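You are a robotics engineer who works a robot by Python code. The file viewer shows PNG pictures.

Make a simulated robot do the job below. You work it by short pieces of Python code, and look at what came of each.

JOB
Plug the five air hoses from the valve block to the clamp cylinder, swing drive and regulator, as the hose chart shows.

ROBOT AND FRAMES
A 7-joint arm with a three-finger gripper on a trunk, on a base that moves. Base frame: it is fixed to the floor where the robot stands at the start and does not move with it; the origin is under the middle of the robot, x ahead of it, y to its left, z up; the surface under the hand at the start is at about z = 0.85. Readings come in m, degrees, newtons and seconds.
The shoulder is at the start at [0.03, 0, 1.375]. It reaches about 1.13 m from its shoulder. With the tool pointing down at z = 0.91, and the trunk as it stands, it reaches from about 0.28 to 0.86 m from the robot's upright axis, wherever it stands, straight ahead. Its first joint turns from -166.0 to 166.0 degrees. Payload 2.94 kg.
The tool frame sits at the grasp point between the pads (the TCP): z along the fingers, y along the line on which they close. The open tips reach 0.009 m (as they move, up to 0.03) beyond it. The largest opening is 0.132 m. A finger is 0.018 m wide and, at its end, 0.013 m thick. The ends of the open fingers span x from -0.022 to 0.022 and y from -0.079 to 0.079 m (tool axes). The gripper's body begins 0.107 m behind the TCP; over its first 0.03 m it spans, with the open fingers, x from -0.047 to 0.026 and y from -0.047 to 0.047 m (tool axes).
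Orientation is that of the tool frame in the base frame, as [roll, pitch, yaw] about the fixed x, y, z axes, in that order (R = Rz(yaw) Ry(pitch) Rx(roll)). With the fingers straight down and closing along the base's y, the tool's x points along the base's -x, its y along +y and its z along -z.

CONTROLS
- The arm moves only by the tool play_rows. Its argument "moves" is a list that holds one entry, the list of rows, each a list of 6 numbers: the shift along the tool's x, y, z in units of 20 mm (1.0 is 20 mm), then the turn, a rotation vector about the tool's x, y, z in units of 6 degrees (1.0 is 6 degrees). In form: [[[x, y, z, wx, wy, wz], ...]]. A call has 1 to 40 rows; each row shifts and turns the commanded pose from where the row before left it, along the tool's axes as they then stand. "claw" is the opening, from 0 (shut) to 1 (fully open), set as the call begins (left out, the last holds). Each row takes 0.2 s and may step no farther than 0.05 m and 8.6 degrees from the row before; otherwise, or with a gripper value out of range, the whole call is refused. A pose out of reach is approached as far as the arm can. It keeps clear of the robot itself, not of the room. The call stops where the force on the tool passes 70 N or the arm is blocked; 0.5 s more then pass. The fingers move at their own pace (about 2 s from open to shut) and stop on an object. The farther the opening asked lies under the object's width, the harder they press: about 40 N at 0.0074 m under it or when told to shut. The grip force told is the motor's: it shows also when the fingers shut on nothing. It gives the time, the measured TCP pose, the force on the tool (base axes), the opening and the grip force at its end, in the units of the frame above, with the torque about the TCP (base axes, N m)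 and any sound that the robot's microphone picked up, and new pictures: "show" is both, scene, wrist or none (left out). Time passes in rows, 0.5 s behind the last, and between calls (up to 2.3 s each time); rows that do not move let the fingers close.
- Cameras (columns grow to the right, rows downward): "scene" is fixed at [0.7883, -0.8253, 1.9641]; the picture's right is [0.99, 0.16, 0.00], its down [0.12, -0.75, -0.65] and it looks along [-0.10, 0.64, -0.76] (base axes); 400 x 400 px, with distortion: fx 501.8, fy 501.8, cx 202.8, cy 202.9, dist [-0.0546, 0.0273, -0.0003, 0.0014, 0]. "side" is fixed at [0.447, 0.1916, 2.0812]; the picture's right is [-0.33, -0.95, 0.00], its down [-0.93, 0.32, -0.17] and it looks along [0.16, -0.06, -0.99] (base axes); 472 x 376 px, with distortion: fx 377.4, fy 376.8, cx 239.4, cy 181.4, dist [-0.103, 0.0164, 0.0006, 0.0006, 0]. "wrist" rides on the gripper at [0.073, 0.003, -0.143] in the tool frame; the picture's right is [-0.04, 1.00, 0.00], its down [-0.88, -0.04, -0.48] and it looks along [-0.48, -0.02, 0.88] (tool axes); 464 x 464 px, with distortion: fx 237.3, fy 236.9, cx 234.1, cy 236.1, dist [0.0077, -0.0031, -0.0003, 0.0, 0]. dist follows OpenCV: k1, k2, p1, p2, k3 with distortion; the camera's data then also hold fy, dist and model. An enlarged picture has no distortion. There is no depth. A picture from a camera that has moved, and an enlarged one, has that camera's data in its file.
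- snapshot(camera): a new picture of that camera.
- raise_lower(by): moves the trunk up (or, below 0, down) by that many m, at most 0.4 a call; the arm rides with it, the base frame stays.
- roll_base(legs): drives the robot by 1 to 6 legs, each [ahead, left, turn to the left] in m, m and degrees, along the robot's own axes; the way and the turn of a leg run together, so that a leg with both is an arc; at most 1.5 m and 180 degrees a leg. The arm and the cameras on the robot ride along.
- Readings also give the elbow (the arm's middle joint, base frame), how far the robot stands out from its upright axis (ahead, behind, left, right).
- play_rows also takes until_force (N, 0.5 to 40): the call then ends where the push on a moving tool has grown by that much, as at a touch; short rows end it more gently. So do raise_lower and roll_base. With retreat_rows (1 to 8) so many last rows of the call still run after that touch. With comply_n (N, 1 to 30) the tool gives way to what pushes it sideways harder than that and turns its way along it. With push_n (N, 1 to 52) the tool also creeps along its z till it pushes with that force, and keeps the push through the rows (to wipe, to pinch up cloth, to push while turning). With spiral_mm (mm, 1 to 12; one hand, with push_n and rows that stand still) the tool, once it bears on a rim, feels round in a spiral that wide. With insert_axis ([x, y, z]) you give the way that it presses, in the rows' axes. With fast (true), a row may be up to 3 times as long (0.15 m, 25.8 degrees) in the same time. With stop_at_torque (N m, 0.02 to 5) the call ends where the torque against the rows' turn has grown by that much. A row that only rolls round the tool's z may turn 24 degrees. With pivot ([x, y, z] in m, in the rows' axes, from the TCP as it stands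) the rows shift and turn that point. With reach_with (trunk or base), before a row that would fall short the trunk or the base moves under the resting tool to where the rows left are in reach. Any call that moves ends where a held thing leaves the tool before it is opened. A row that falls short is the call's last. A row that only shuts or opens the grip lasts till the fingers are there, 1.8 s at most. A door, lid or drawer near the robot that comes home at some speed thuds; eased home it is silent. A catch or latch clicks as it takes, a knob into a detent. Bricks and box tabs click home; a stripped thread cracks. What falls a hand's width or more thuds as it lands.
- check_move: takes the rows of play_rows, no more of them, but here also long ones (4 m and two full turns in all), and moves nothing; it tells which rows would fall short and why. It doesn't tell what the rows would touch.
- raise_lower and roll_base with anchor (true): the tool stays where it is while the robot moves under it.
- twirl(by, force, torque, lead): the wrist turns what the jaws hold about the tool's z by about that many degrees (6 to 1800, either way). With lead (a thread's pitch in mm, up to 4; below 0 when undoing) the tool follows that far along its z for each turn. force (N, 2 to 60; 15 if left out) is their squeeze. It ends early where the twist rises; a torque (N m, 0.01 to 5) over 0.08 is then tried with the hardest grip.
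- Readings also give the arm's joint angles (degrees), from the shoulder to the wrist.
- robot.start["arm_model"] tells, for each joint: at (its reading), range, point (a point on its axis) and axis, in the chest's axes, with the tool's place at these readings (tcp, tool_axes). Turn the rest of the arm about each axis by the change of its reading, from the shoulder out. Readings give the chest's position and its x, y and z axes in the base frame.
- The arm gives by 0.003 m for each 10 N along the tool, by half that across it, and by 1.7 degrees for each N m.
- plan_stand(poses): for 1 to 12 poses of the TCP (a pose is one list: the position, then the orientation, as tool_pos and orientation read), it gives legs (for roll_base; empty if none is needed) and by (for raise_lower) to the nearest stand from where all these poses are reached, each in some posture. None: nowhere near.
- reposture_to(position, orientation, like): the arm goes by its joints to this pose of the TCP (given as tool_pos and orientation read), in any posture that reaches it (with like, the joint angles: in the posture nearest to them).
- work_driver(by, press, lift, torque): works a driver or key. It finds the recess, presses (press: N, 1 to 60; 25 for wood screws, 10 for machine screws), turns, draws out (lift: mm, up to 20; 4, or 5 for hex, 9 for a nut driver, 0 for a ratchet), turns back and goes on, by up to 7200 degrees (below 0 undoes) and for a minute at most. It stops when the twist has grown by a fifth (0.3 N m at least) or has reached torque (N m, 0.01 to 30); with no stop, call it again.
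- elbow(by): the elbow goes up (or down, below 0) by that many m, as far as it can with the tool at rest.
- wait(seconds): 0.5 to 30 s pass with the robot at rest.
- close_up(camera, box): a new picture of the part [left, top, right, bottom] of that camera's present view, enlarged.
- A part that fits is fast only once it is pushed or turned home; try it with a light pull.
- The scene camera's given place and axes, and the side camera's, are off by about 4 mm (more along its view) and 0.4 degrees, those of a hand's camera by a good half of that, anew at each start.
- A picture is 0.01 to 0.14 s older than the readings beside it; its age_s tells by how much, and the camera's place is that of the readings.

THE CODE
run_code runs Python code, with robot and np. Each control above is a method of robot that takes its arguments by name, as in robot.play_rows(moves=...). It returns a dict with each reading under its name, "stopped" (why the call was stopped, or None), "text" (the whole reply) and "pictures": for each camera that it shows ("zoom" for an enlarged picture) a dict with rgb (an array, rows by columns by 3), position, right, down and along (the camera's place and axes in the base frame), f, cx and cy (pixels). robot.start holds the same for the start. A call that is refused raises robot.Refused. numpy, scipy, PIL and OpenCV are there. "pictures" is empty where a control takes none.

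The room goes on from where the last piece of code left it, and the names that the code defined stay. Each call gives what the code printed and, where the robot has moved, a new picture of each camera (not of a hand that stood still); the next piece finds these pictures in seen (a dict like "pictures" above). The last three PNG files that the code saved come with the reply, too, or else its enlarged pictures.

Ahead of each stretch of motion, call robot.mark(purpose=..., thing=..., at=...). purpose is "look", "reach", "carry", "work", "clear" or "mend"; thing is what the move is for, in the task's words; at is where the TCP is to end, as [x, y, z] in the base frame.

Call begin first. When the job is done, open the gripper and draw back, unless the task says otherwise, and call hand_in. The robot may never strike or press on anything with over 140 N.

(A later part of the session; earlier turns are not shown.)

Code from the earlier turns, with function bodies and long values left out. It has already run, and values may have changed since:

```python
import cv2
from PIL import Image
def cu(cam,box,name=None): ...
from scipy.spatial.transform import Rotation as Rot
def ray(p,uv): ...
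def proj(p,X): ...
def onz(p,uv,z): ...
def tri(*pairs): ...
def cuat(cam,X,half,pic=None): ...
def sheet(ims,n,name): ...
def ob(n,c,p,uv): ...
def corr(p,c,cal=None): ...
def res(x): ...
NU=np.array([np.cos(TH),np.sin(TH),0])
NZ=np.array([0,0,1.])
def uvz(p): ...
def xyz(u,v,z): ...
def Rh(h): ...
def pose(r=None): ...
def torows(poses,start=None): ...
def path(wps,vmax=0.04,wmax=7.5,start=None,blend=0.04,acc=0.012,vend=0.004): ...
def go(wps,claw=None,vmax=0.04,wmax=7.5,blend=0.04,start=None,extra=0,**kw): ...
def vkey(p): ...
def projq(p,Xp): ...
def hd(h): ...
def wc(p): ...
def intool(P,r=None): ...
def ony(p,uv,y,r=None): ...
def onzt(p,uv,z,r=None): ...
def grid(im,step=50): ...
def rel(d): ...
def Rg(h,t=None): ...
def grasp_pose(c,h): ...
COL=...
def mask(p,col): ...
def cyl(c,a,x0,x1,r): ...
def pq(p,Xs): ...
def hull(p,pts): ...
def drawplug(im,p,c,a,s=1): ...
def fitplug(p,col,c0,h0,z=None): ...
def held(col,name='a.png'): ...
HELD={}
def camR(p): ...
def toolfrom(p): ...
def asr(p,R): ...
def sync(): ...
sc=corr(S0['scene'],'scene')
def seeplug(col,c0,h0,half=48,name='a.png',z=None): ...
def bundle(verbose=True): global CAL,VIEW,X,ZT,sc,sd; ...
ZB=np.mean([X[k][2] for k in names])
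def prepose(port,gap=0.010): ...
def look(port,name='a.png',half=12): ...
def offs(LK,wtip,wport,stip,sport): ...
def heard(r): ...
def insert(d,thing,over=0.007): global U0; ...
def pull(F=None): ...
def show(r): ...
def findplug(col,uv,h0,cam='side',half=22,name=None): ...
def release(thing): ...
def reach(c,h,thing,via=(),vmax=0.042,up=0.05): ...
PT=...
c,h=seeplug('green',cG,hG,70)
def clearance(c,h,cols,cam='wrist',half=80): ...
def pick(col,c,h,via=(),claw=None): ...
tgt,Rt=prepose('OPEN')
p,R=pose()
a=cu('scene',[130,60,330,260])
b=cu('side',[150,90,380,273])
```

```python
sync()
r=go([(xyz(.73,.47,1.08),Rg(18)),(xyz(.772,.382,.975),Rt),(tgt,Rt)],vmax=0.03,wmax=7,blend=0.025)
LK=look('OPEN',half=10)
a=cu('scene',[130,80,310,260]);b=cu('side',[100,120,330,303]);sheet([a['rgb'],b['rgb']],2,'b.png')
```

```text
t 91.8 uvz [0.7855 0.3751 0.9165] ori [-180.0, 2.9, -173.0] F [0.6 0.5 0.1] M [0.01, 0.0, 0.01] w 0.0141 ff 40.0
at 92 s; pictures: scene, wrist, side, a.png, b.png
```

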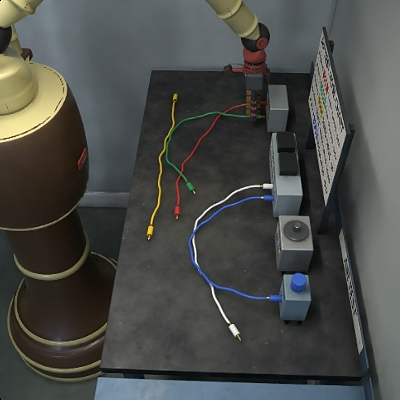

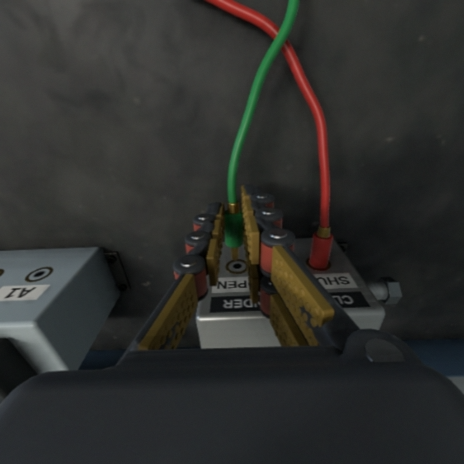

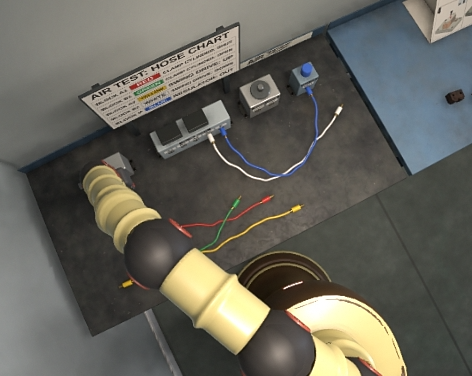

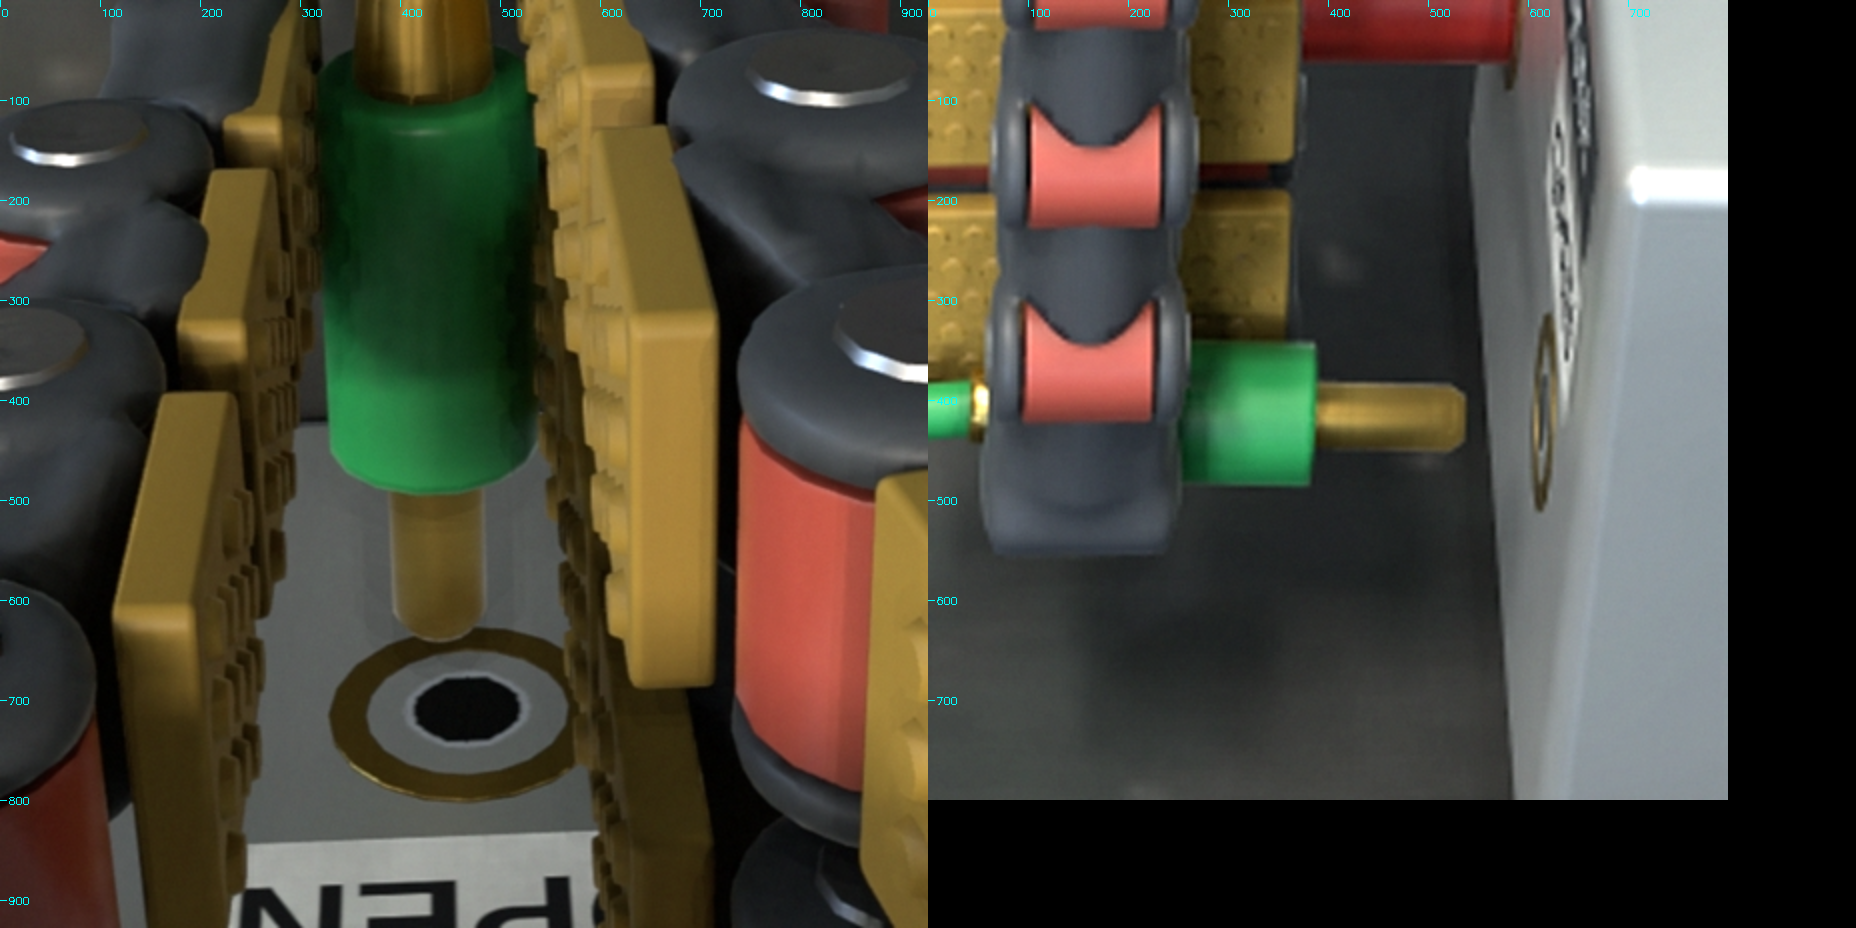

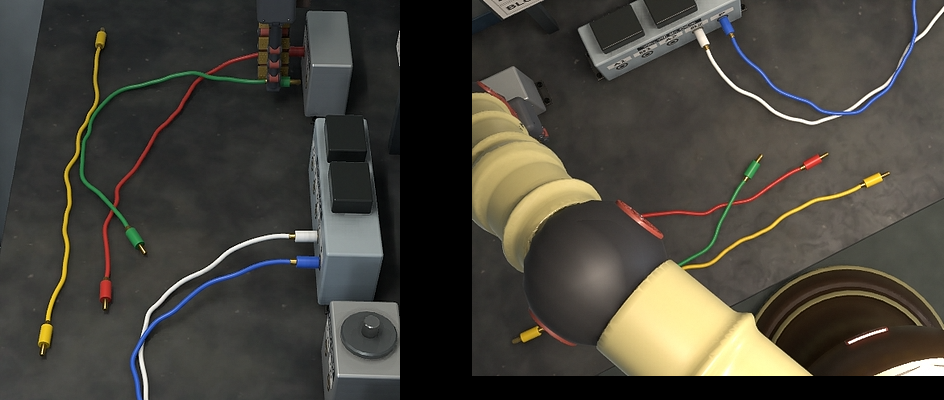

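```python
d=offs(LK,(440,625),(467,709),(538,418),(615,412))
ok=insert(d,'green hose plug into clamp cylinder OPEN');print(ok)
if ok: pull()
LK=look('OPEN',half=10)
cG,hG,im=findplug('green',(236,203),-50);cR,hR,im2=findplug('red',(265,200),-78);sheet([im,im2],2,'b.png')
```

```text
tip [0.8258 0.3759 0.8942] [0.0004, 0.0004] in tool [-0.0398 -0.0005  0.0254] port [0.8339 0.3776 0.8938] [0.0004, 0.0004] port-tip uvz mm [ 8.2  1.7 -0.4]
t 93.5 uvz [0.7946 0.3774 0.913 ] ori [179.9, 2.5, -173.0] F [-1.8 -0.9  0.7] M [0.0, 0.08, 0.01] w 0.0149 ff 39.9
    ["stopped in row 6: the force on the tool changed by as much as was asked; the commanded pose now lies on the row's line, as far along as the tool got"]
depth 0.0015944097052101869
False
green side [0.5969 0.0877 0.8566] -52.3
red side [ 0.5643 -0.0055  0.8566] -80.3
at 94 s; pictures: scene, wrist, side, a.png, b.png
```

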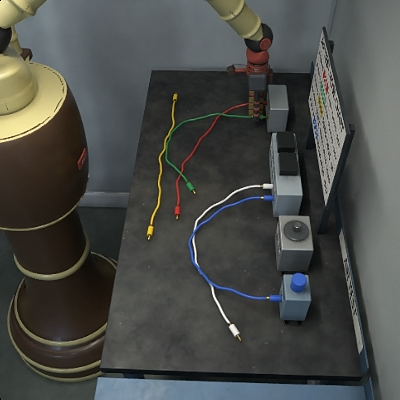

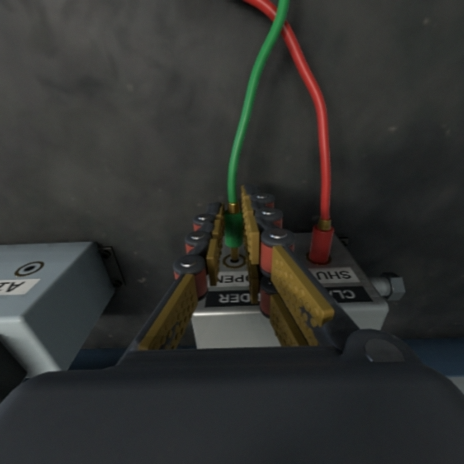

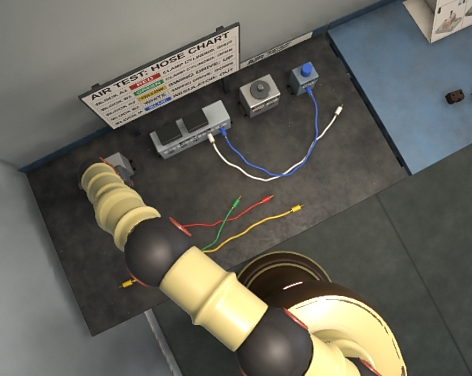

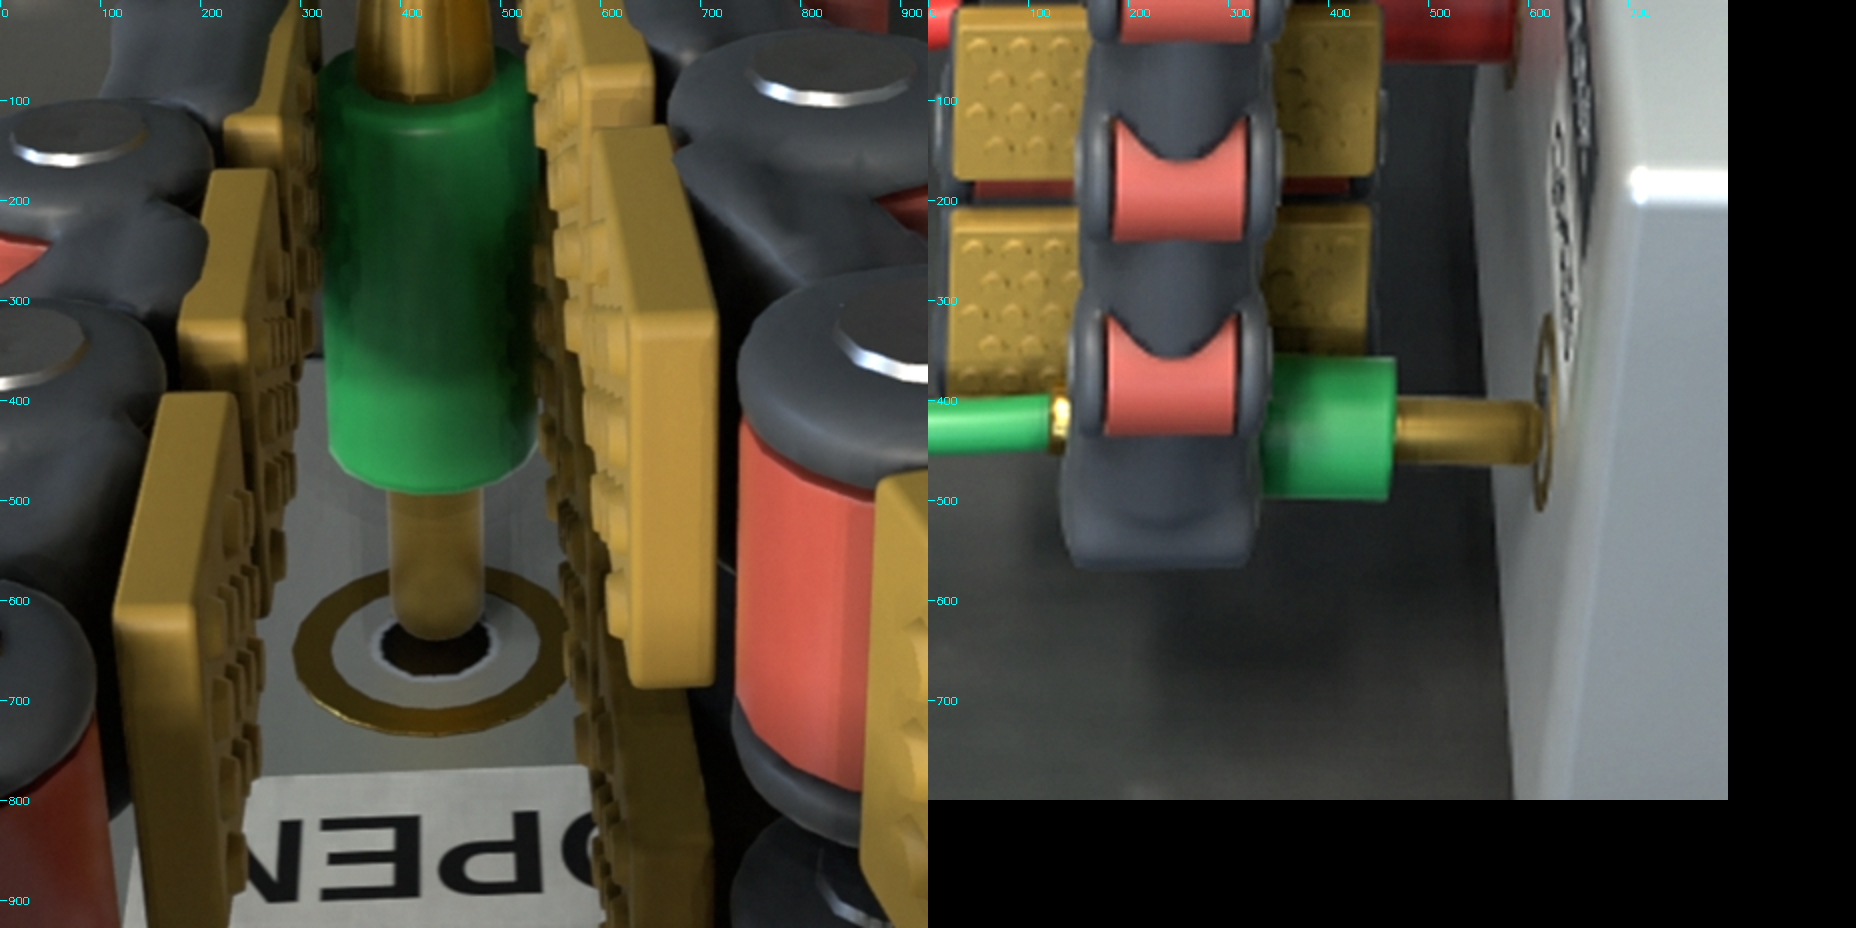

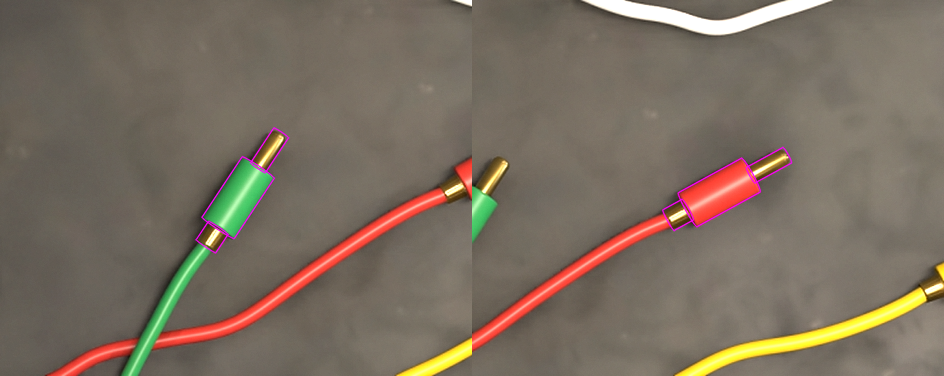

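```python
d=offs(LK,(438,625),(437,645),(613,433),(615,412))
d_=uvz(d);U0=uvz(pose()[0])[0]+d_[0]
robot.mark(purpose='work',thing='green hose plug into clamp cylinder OPEN',at=list(pose()[0]+d+0.0155*NU))
r=show(robot.play_rows(moves=[[rel(xyz(-.0008,d_[1]*.5,d_[2]*.5)),rel(xyz(0,d_[1]*.5,d_[2]*.5))]+[rel(xyz(.003,0,0))]*3],until_force=7));dep=uvz(pose()[0])[0]-U0;print(dep)
def press(L=0.0145):
    n=int(np.ceil(L/0.003));r=show(robot.play_rows(moves=[[rel(xyz(L/n,0,0))]*n+[[0]*6]],until_force=32));print('depth',uvz(pose()[0])[0]-U0);return heard(r)
if dep>0.004 and not r['stopped']:
    if press(): pull()
LK=look('OPEN',half=10)
```

```text
tip [0.8342 0.378  0.8908] [0.0005, 0.0005] in tool [-0.0398 -0.0007  0.0257] port [0.8341 0.378  0.8936] [0.0004, 0.0004] port-tip uvz mm [-0.1 -0.   2.8]
t 95.0 uvz [0.7996 0.377  0.9171] ori [180.0, 2.2, -173.0] F [-5.4  0.8 -0.4] M [0.01, 0.16, 0.02] w 0.0149 ff 39.9
0.006401187278183174
t 96.3 uvz [0.8106 0.3789 0.9169] ori [-179.9, 1.5, -172.9] F [-16.7   0.6   2. ] M [-0.01, 0.31, 0.06] w 0.0149 ff 39.4
    ['heard: snap']
depth 0.017431347737899783
t 97.4 uvz [0.8101 0.3788 0.9169] ori [180.0, 2.9, -172.9] F [ 7.   0.5 -5.7] M [0.0, 0.05, 0.05] w 0.0149 ff 40.5
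    ['mean force: [5.08, 1.74, -5.58]']
depth 0.01691015814845065
at 97 s; pictures: scene, wrist, side, a.png
```

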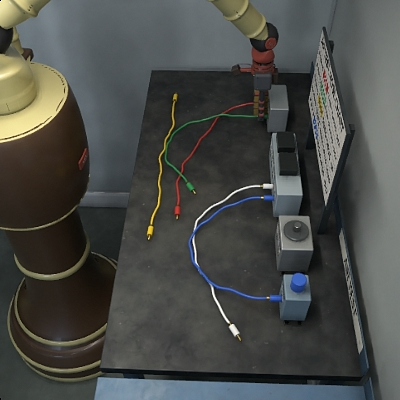

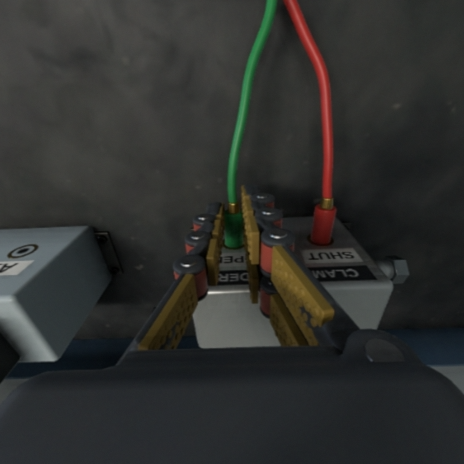

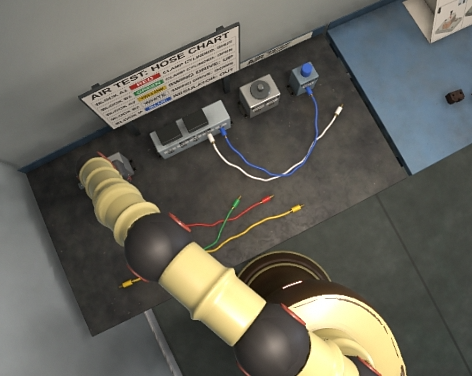

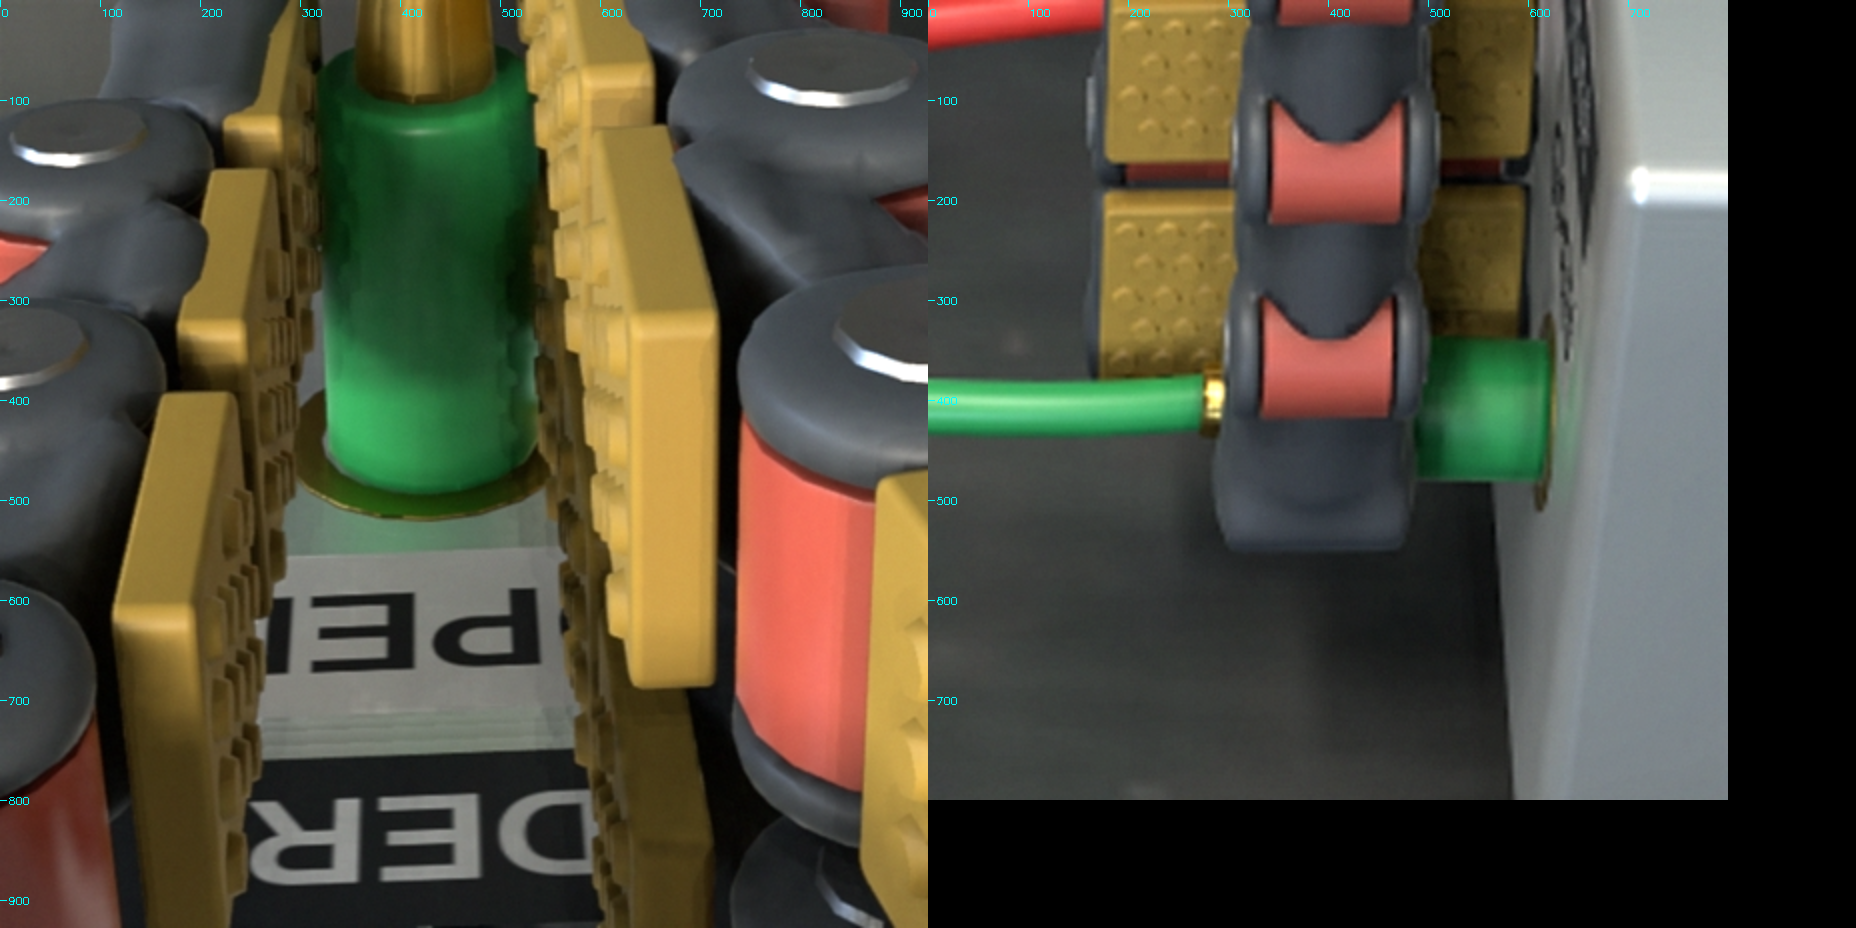

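```python
cG,hG,im=findplug('green',(236,203),-50)
release('green hose plug in OPEN')
r=reach(cG,hG,'green hose, right plug')
c,h=seeplug('green',cG,hG,55)
```

```text
green side [0.5967 0.0875 0.8566] -50.6
t 98.8 uvz [0.8087 0.377  0.9163] ori [-180.0, 2.6, -172.7] F [-0.4 -0.1  0. ] M [-0.02, 0.01, -0.01] w 0.0281 ff 0.1
    ['mean force: [1.14, 0.2, -1.1]']
t 102.8 uvz [0.5873 0.0991 0.9062] ori [179.8, 2.7, 129.1] F [0.2 0.1 0.1] M [0.0, -0.02, -0.01] w 0.0281 ff 0.1
green plug uvz [0.5965 0.0868 0.8566] h -50.1 in tool [-0.0132  0.0017  0.0505] moved [-0.2 -0.7  0. ] tcp [0.5866 0.0989 0.9064]
at 103 s; pictures: scene, wrist, side, a.png
```

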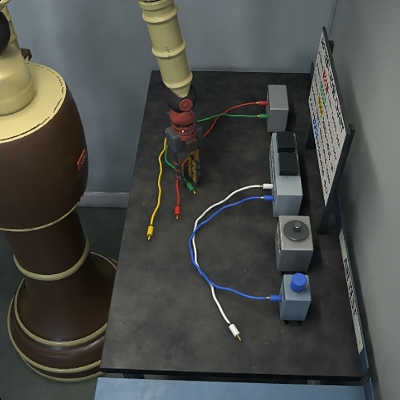

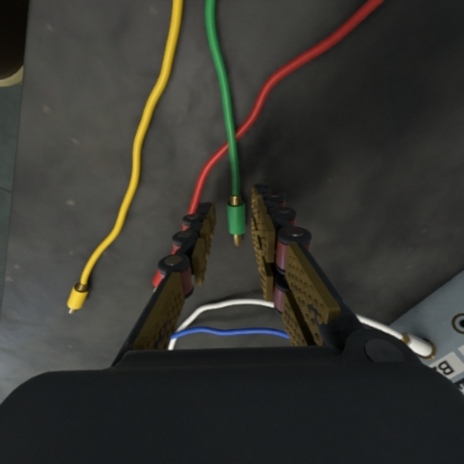

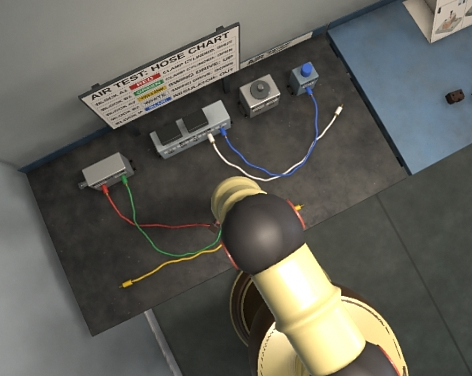

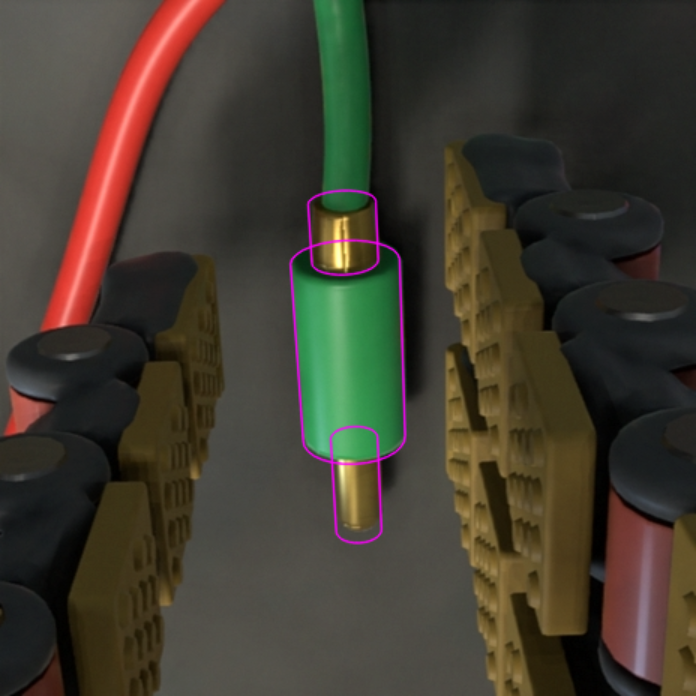

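```python
COL['green']=lambda h,s,v:(h>50)&(h<92)&(s>80)&(v>14)
pick('green',c,h,claw=0.19)
b=cuat('scene',c,10,sc);Image.fromarray(cv2.resize(b['rgb'],None,fx=1.5,fy=1.5)).save('c.png')
```

```text
t 104.0 uvz [0.5916 0.0959 0.8811] ori [-179.9, 2.6, 130.0] F [0.4 1.4 2.6] M [0.11, 0.01, 0.02] w 0.0252 ff 0.1
green plug uvz [0.5968 0.0863 0.8566] h -49.9 in tool [-0.0091 -0.      0.025 ] moved [ 0.3 -0.5  0. ] tcp [0.5913 0.0948 0.8812]
err [ 0.0005 -0.     -0.0002]
t 105.4 uvz [0.5915 0.0947 0.8791] ori [-179.8, 2.6, 130.0] F [-0.4 -0.9 -0.1] M [0.01, 0.0, 0.03] w 0.0152 ff 36.8
    ['mean force: [-0.46, 0.34, 1.13]']
green plug uvz [0.5969 0.0852 0.8566] h -51.4 in tool [-0.0092 -0.0004  0.0246] moved [-0.6  0.1  0.6] tcp [0.5917 0.0941 0.8808]
yaw in hand -1.4
at 105 s; pictures: scene, wrist, side, b.png, a.png, c.png
```

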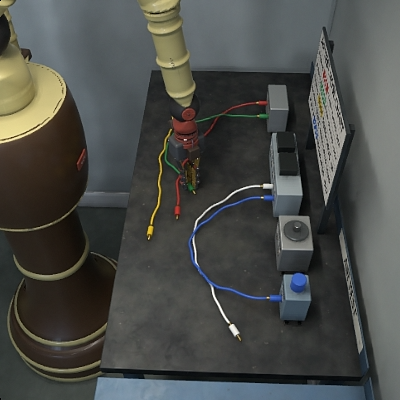

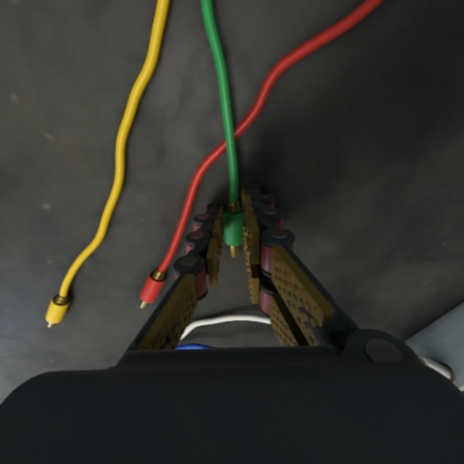

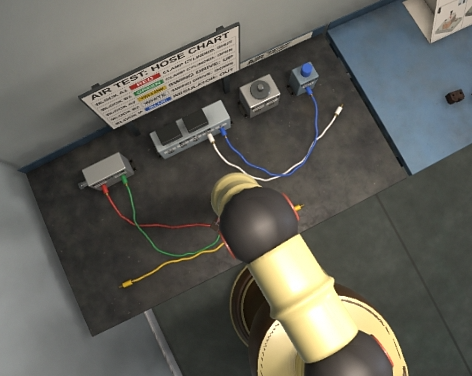

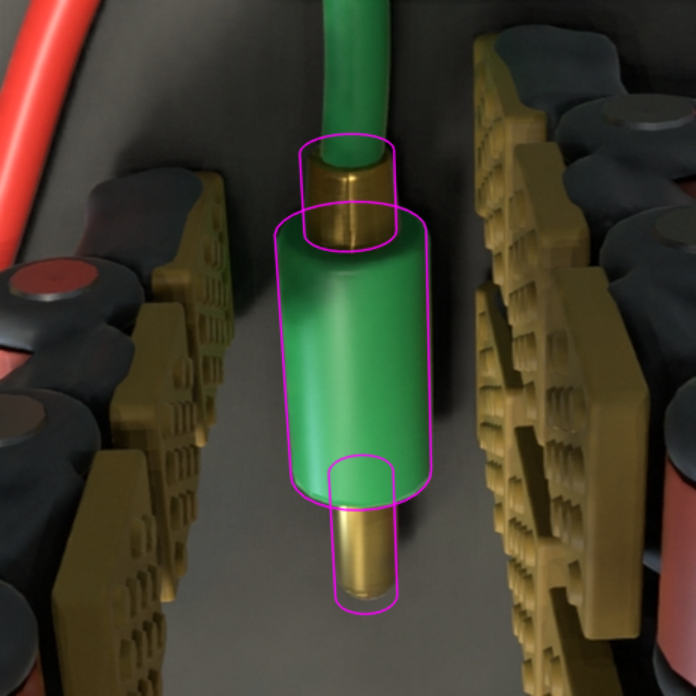

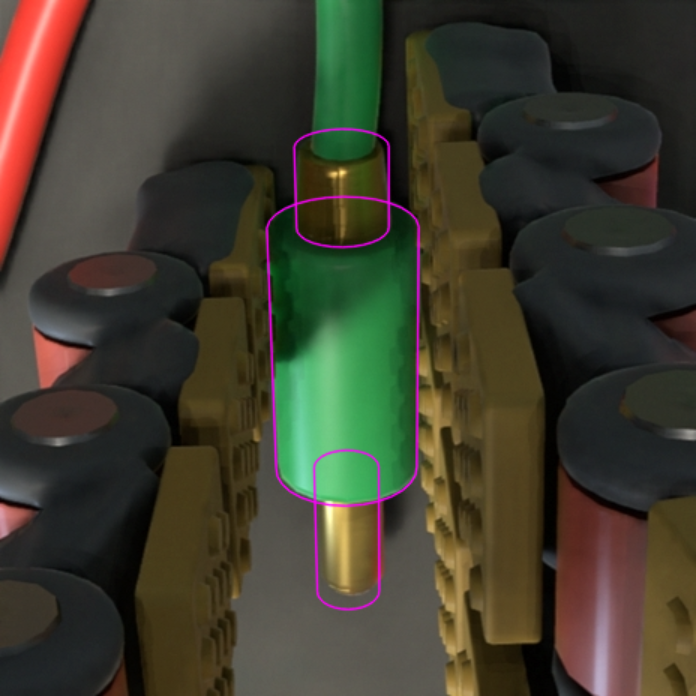

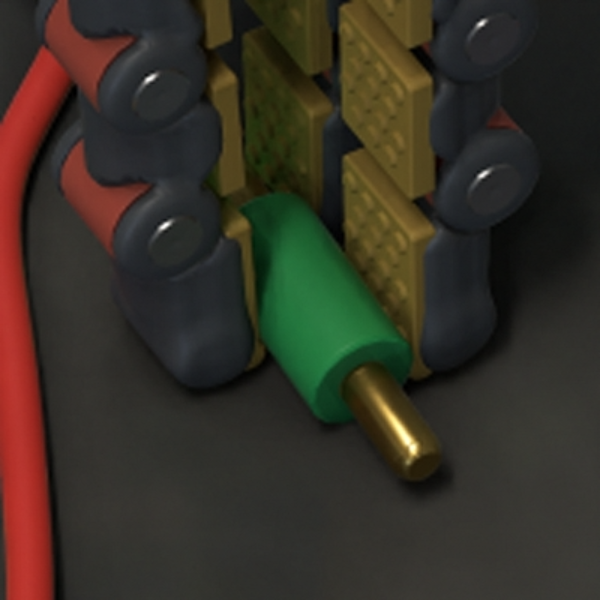

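```python
ps=corr(b,'scene');a=hd(-50.5)
F0=c+0.0138*a
for pit in(0,3,6,9):
    ax=a*np.cos(np.radians(pit))-NZ*np.sin(np.radians(pit))
    print(pit,(pq(ps,F0+0.016*ax)-pq(ps,F0))*1.5,(pq(ps,F0-0.0276*ax)-pq(ps,F0))*1.5)
print('seen',np.array([423,463])-[362,381])
b2=cuat('scene',c+0.012*a,5,sc);Image.fromarray(grid(cv2.resize(b2['rgb'],None,fx=2,fy=2))).save('c.png')
```

```text
0 [61.7602 82.0045] [-104.7866 -139.1343]
3 [61.7557 86.2911] [-104.9039 -146.5819]
6 [61.5811 90.3361] [-104.7364 -153.6425]
9 [61.237  94.1286] [-104.2839 -160.2967]
seen [61 82]
at 105 s; pictures: c.png
```

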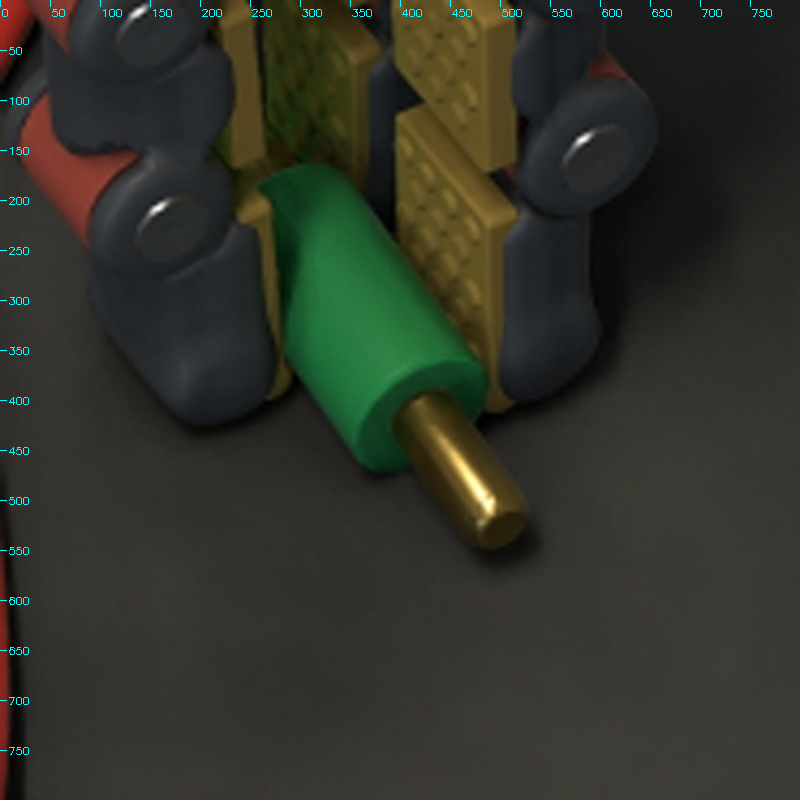

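```python
def carry(port,thing,via,vmax=0.03,half=11):
    global LK
    tgt,Rt=prepose(port);robot.mark(purpose='carry',thing=thing,at=list(tgt));sync()
    r=go([(xyz(*w[:3]),Rg(w[3])) for w in via]+[(tgt+xyz(-.008,0,.002),Rt),(tgt,Rt)],vmax=vmax,wmax=7,blend=0.02)
    LK=look(port,half=half)
u,v,z=uvz(pose()[0])
carry('B1','green hose to valve block B1',[(u+.01,v+.003,z+.05,-45),(.72,.15,.945,-5)])
```

```text
t 108.4 uvz [0.7849 0.1589 0.9155] ori [-179.9, 2.6, -173.0] F [-0.9  1.1 -0.6] M [0.04, 0.0, -0.01] w 0.0152 ff 39.8
at 108 s; pictures: scene, wrist, side, a.png
```

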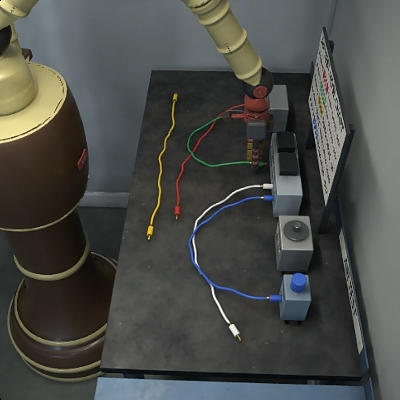

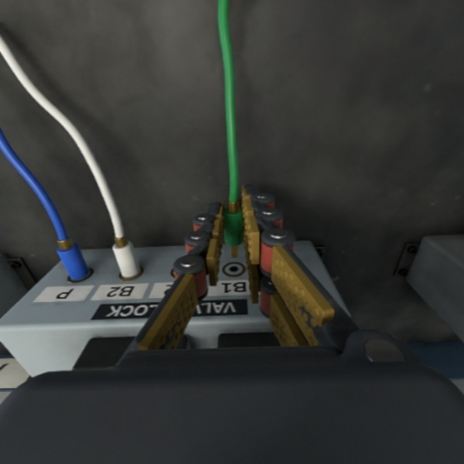

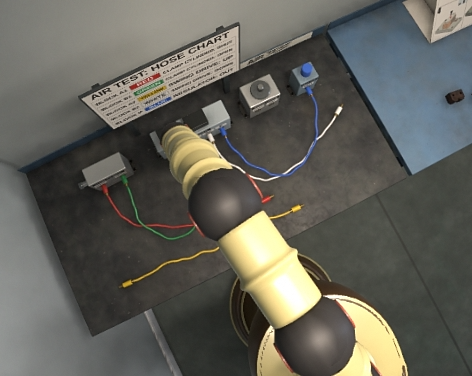

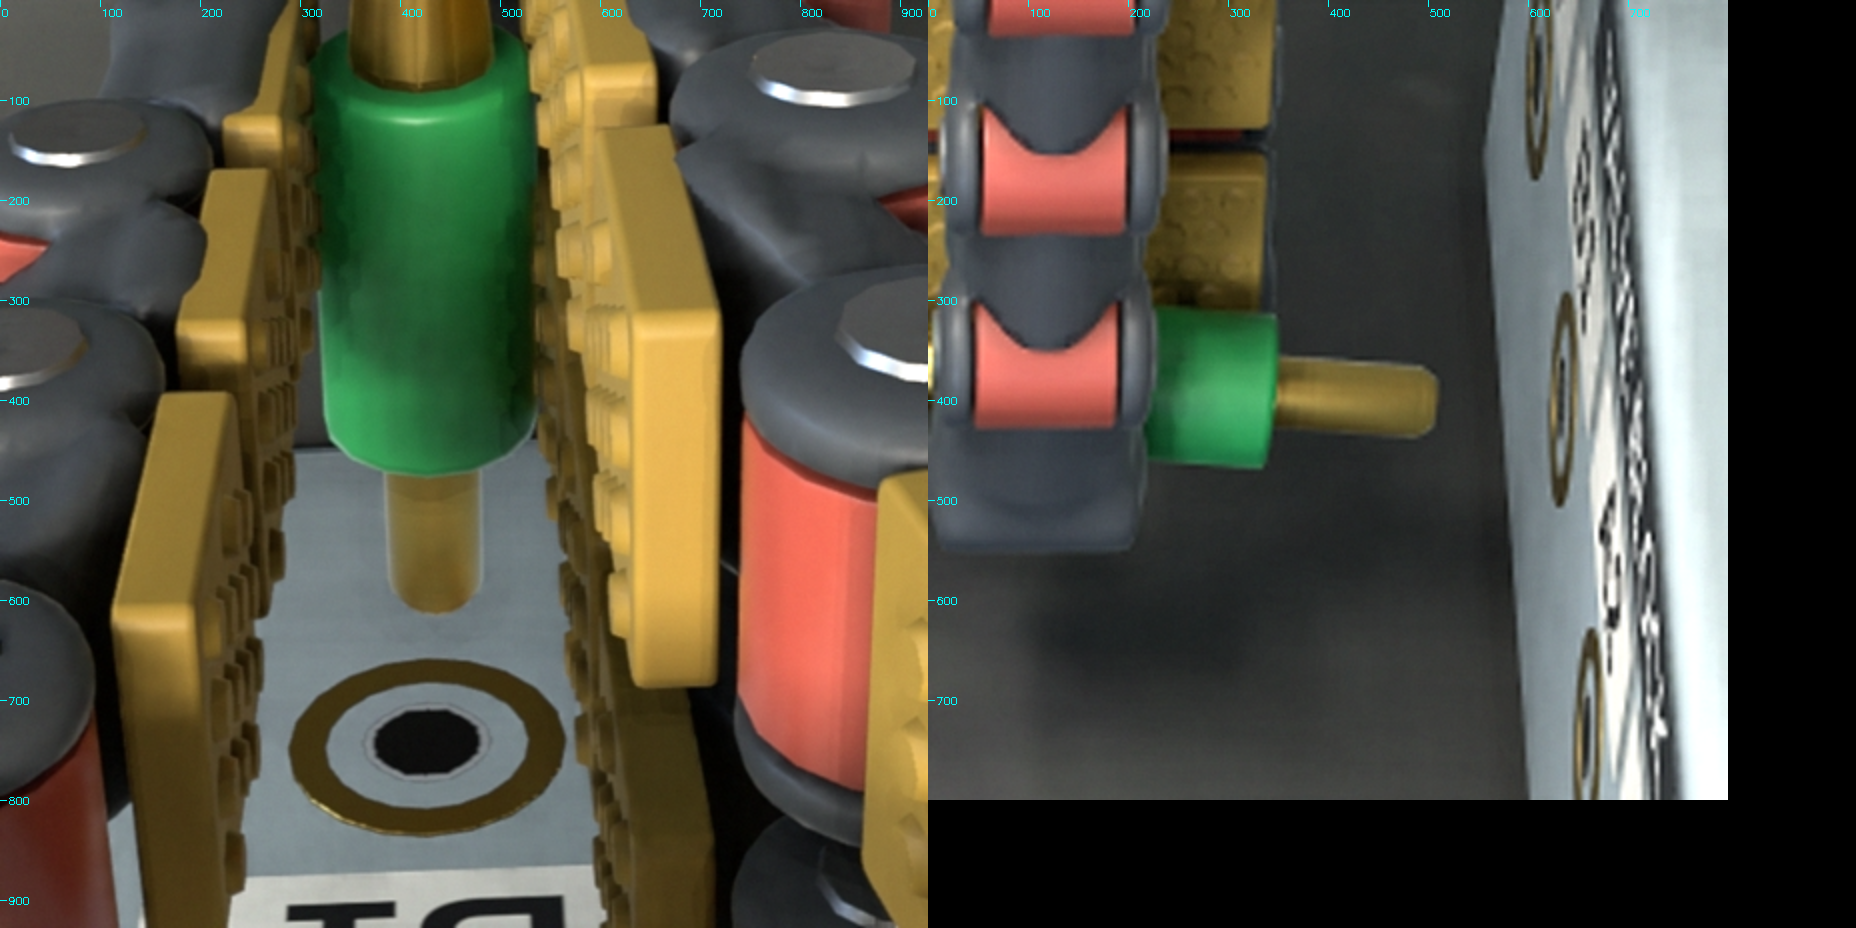

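```python
def insert(d,thing,over=0.007,pitch=0.):
    global U0
    d_=uvz(d);p,R=pose();U0=uvz(p)[0]+d_[0]
    robot.mark(purpose='work',thing=thing,at=list(p+d+0.0155*NU))
    a=min(0.005,d_[0]*.5);rest=d_[0]-a+0.008;n=int(np.ceil(rest/0.004))
    tip=np.array([-0.039,0,0.026]);T=p+R@tip;ps=[]
    for du,f in [(a*.4,.6),(a,1)]+[(a+rest*(i+1)/n,1) for i in range(n)]:
        Q=R@Rot.from_euler('y',-pitch*f,degrees=True).as_matrix();ps.append((T+xyz(du,d_[1]*f,d_[2]*f)-Q@tip,Q))
    r=show(robot.play_rows(moves=[torows(ps)],until_force=7));dep=uvz(pose()[0])[0]-U0;print('depth',dep)
    if dep<0.0035: return False
    return press((0.0075 if not r['stopped'] else 0.0155-dep)+over)
d=offs(LK,(436,597),(427,742),(510,402),(634,399))
ok=insert(d,'green hose plug into valve block B1',pitch=1.5);print(ok)
if ok: pull()
LK=look('B1',half=11)
```

```text
tip [0.8234 0.1581 0.8926] [0.0002, 0.0002] in tool [-0.0375 -0.0007  0.0254] port [0.8351 0.1569 0.8947] [0.0002, 0.0002] port-tip uvz mm [11.7 -1.2  2.1]
t 110.4 uvz [0.8029 0.1578 0.9154] ori [-179.9, 3.9, -172.8] F [ 1.1  0.7 -0.8] M [0.03, -0.03, 0.02] w 0.0152 ff 39.6
    ["stopped in row 6: the force on the tool changed by as much as was asked; the commanded pose now lies on the row's line, as far along as the tool got"]
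depth 0.006636629347036571
t 111.9 uvz [0.8084 0.157  0.9163] ori [-179.7, 3.0, -172.7] F [-15.1   0.2   3.8] M [0.01, 0.11, 0.06] w 0.0152 ff 39.3
depth 0.012080344896958084
False
at 112 s; pictures: scene, wrist, side, a.png
```

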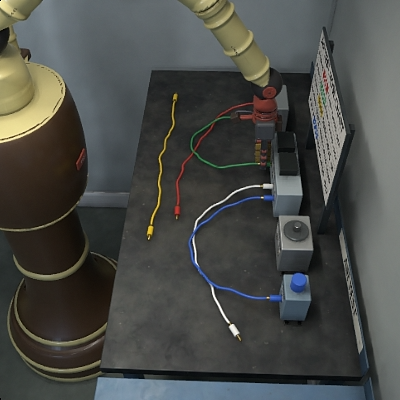

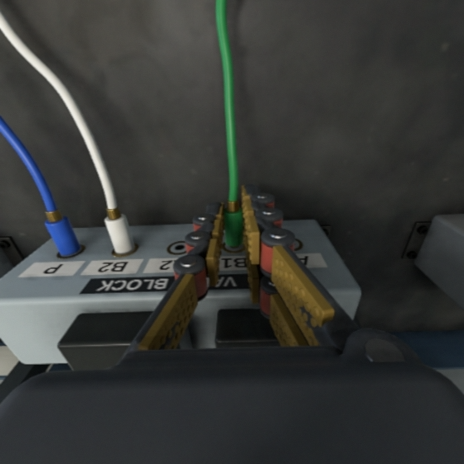

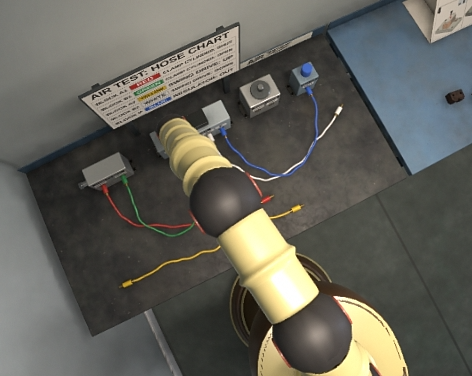

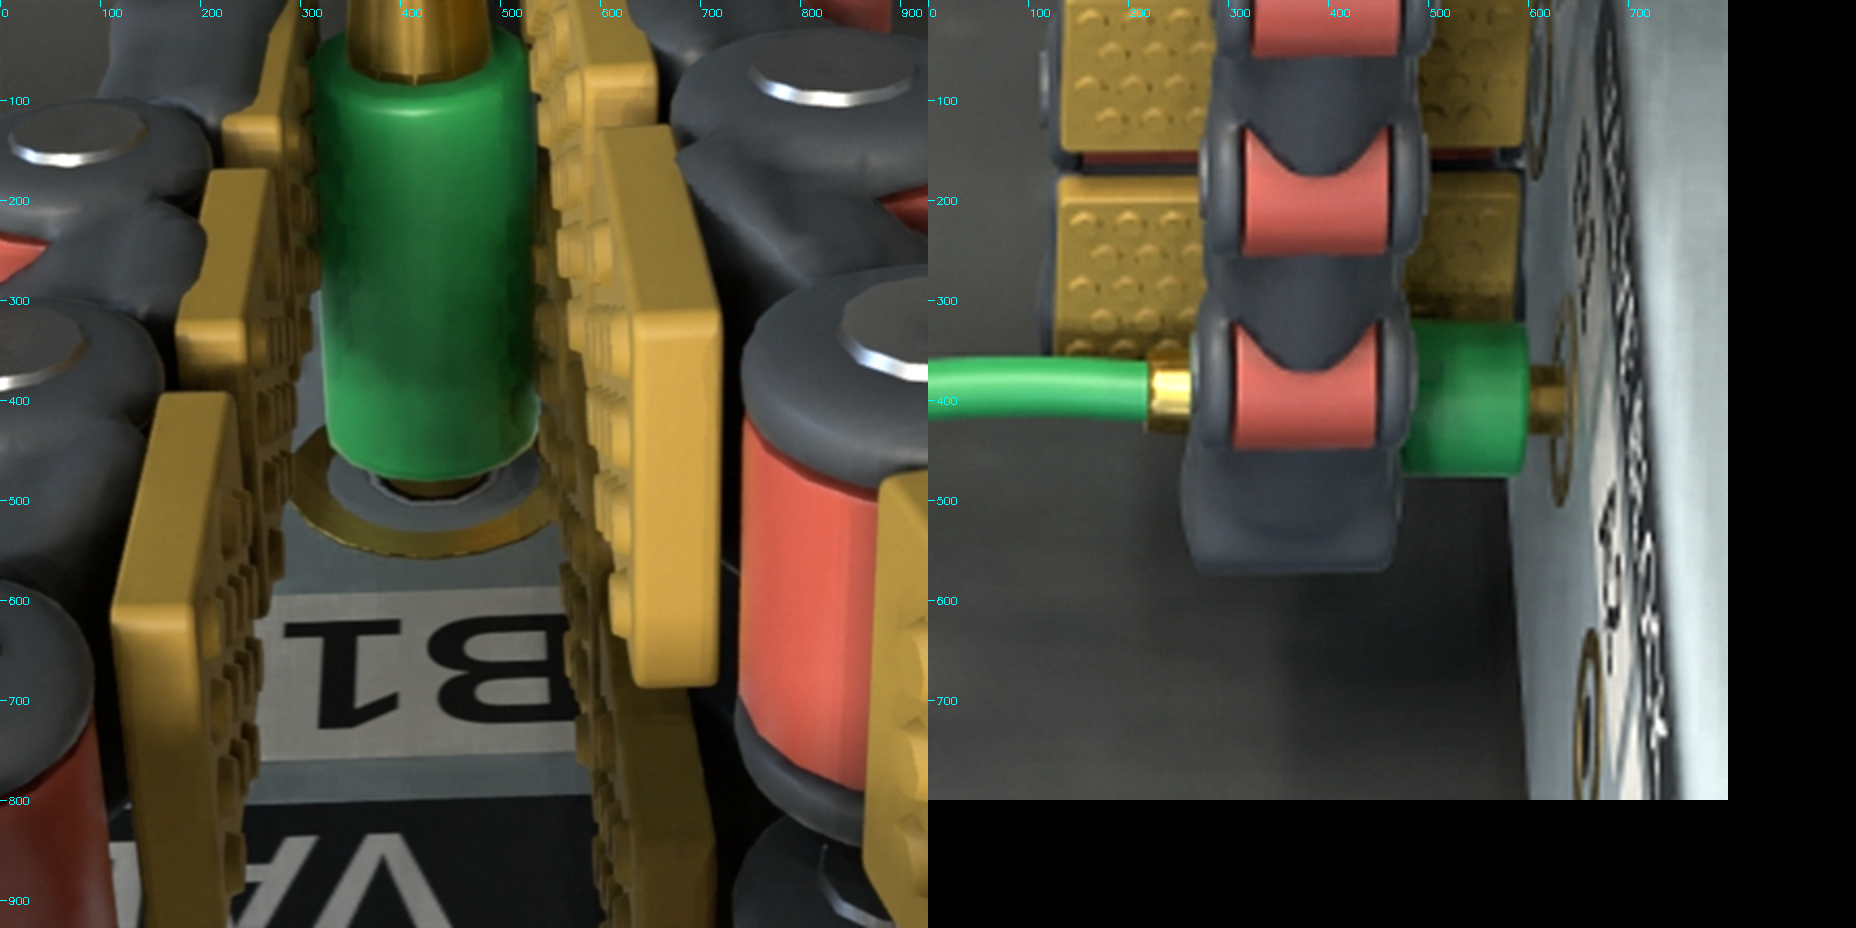

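```python
r=show(robot.play_rows(moves=[[rel(xyz(.002,0,0))]*4+[[0]*6]],until_force=20));print('depth',uvz(pose()[0])[0]-U0)
ok=heard(r)
if ok: pull()
LK=look('B1',half=11)
```

```text
t 113.1 uvz [0.8119 0.1573 0.9151] ori [-179.7, 2.3, -172.7] F [-24.1   0.7   8.2] M [-0.01, 0.36, 0.06] w 0.0152 ff 39.7
    ['heard: snap']
depth 0.01564060291274849
t 114.2 uvz [0.8129 0.1575 0.9126] ori [-179.9, 3.7, -172.8] F [ 5.8 -1.2 -3.1] M [-0.08, 0.11, -0.01] w 0.0152 ff 40.0
    ['mean force: [3.83, -0.13, -1.87]']
depth 0.016571195392869442
at 114 s; pictures: scene, wrist, side, a.png
```

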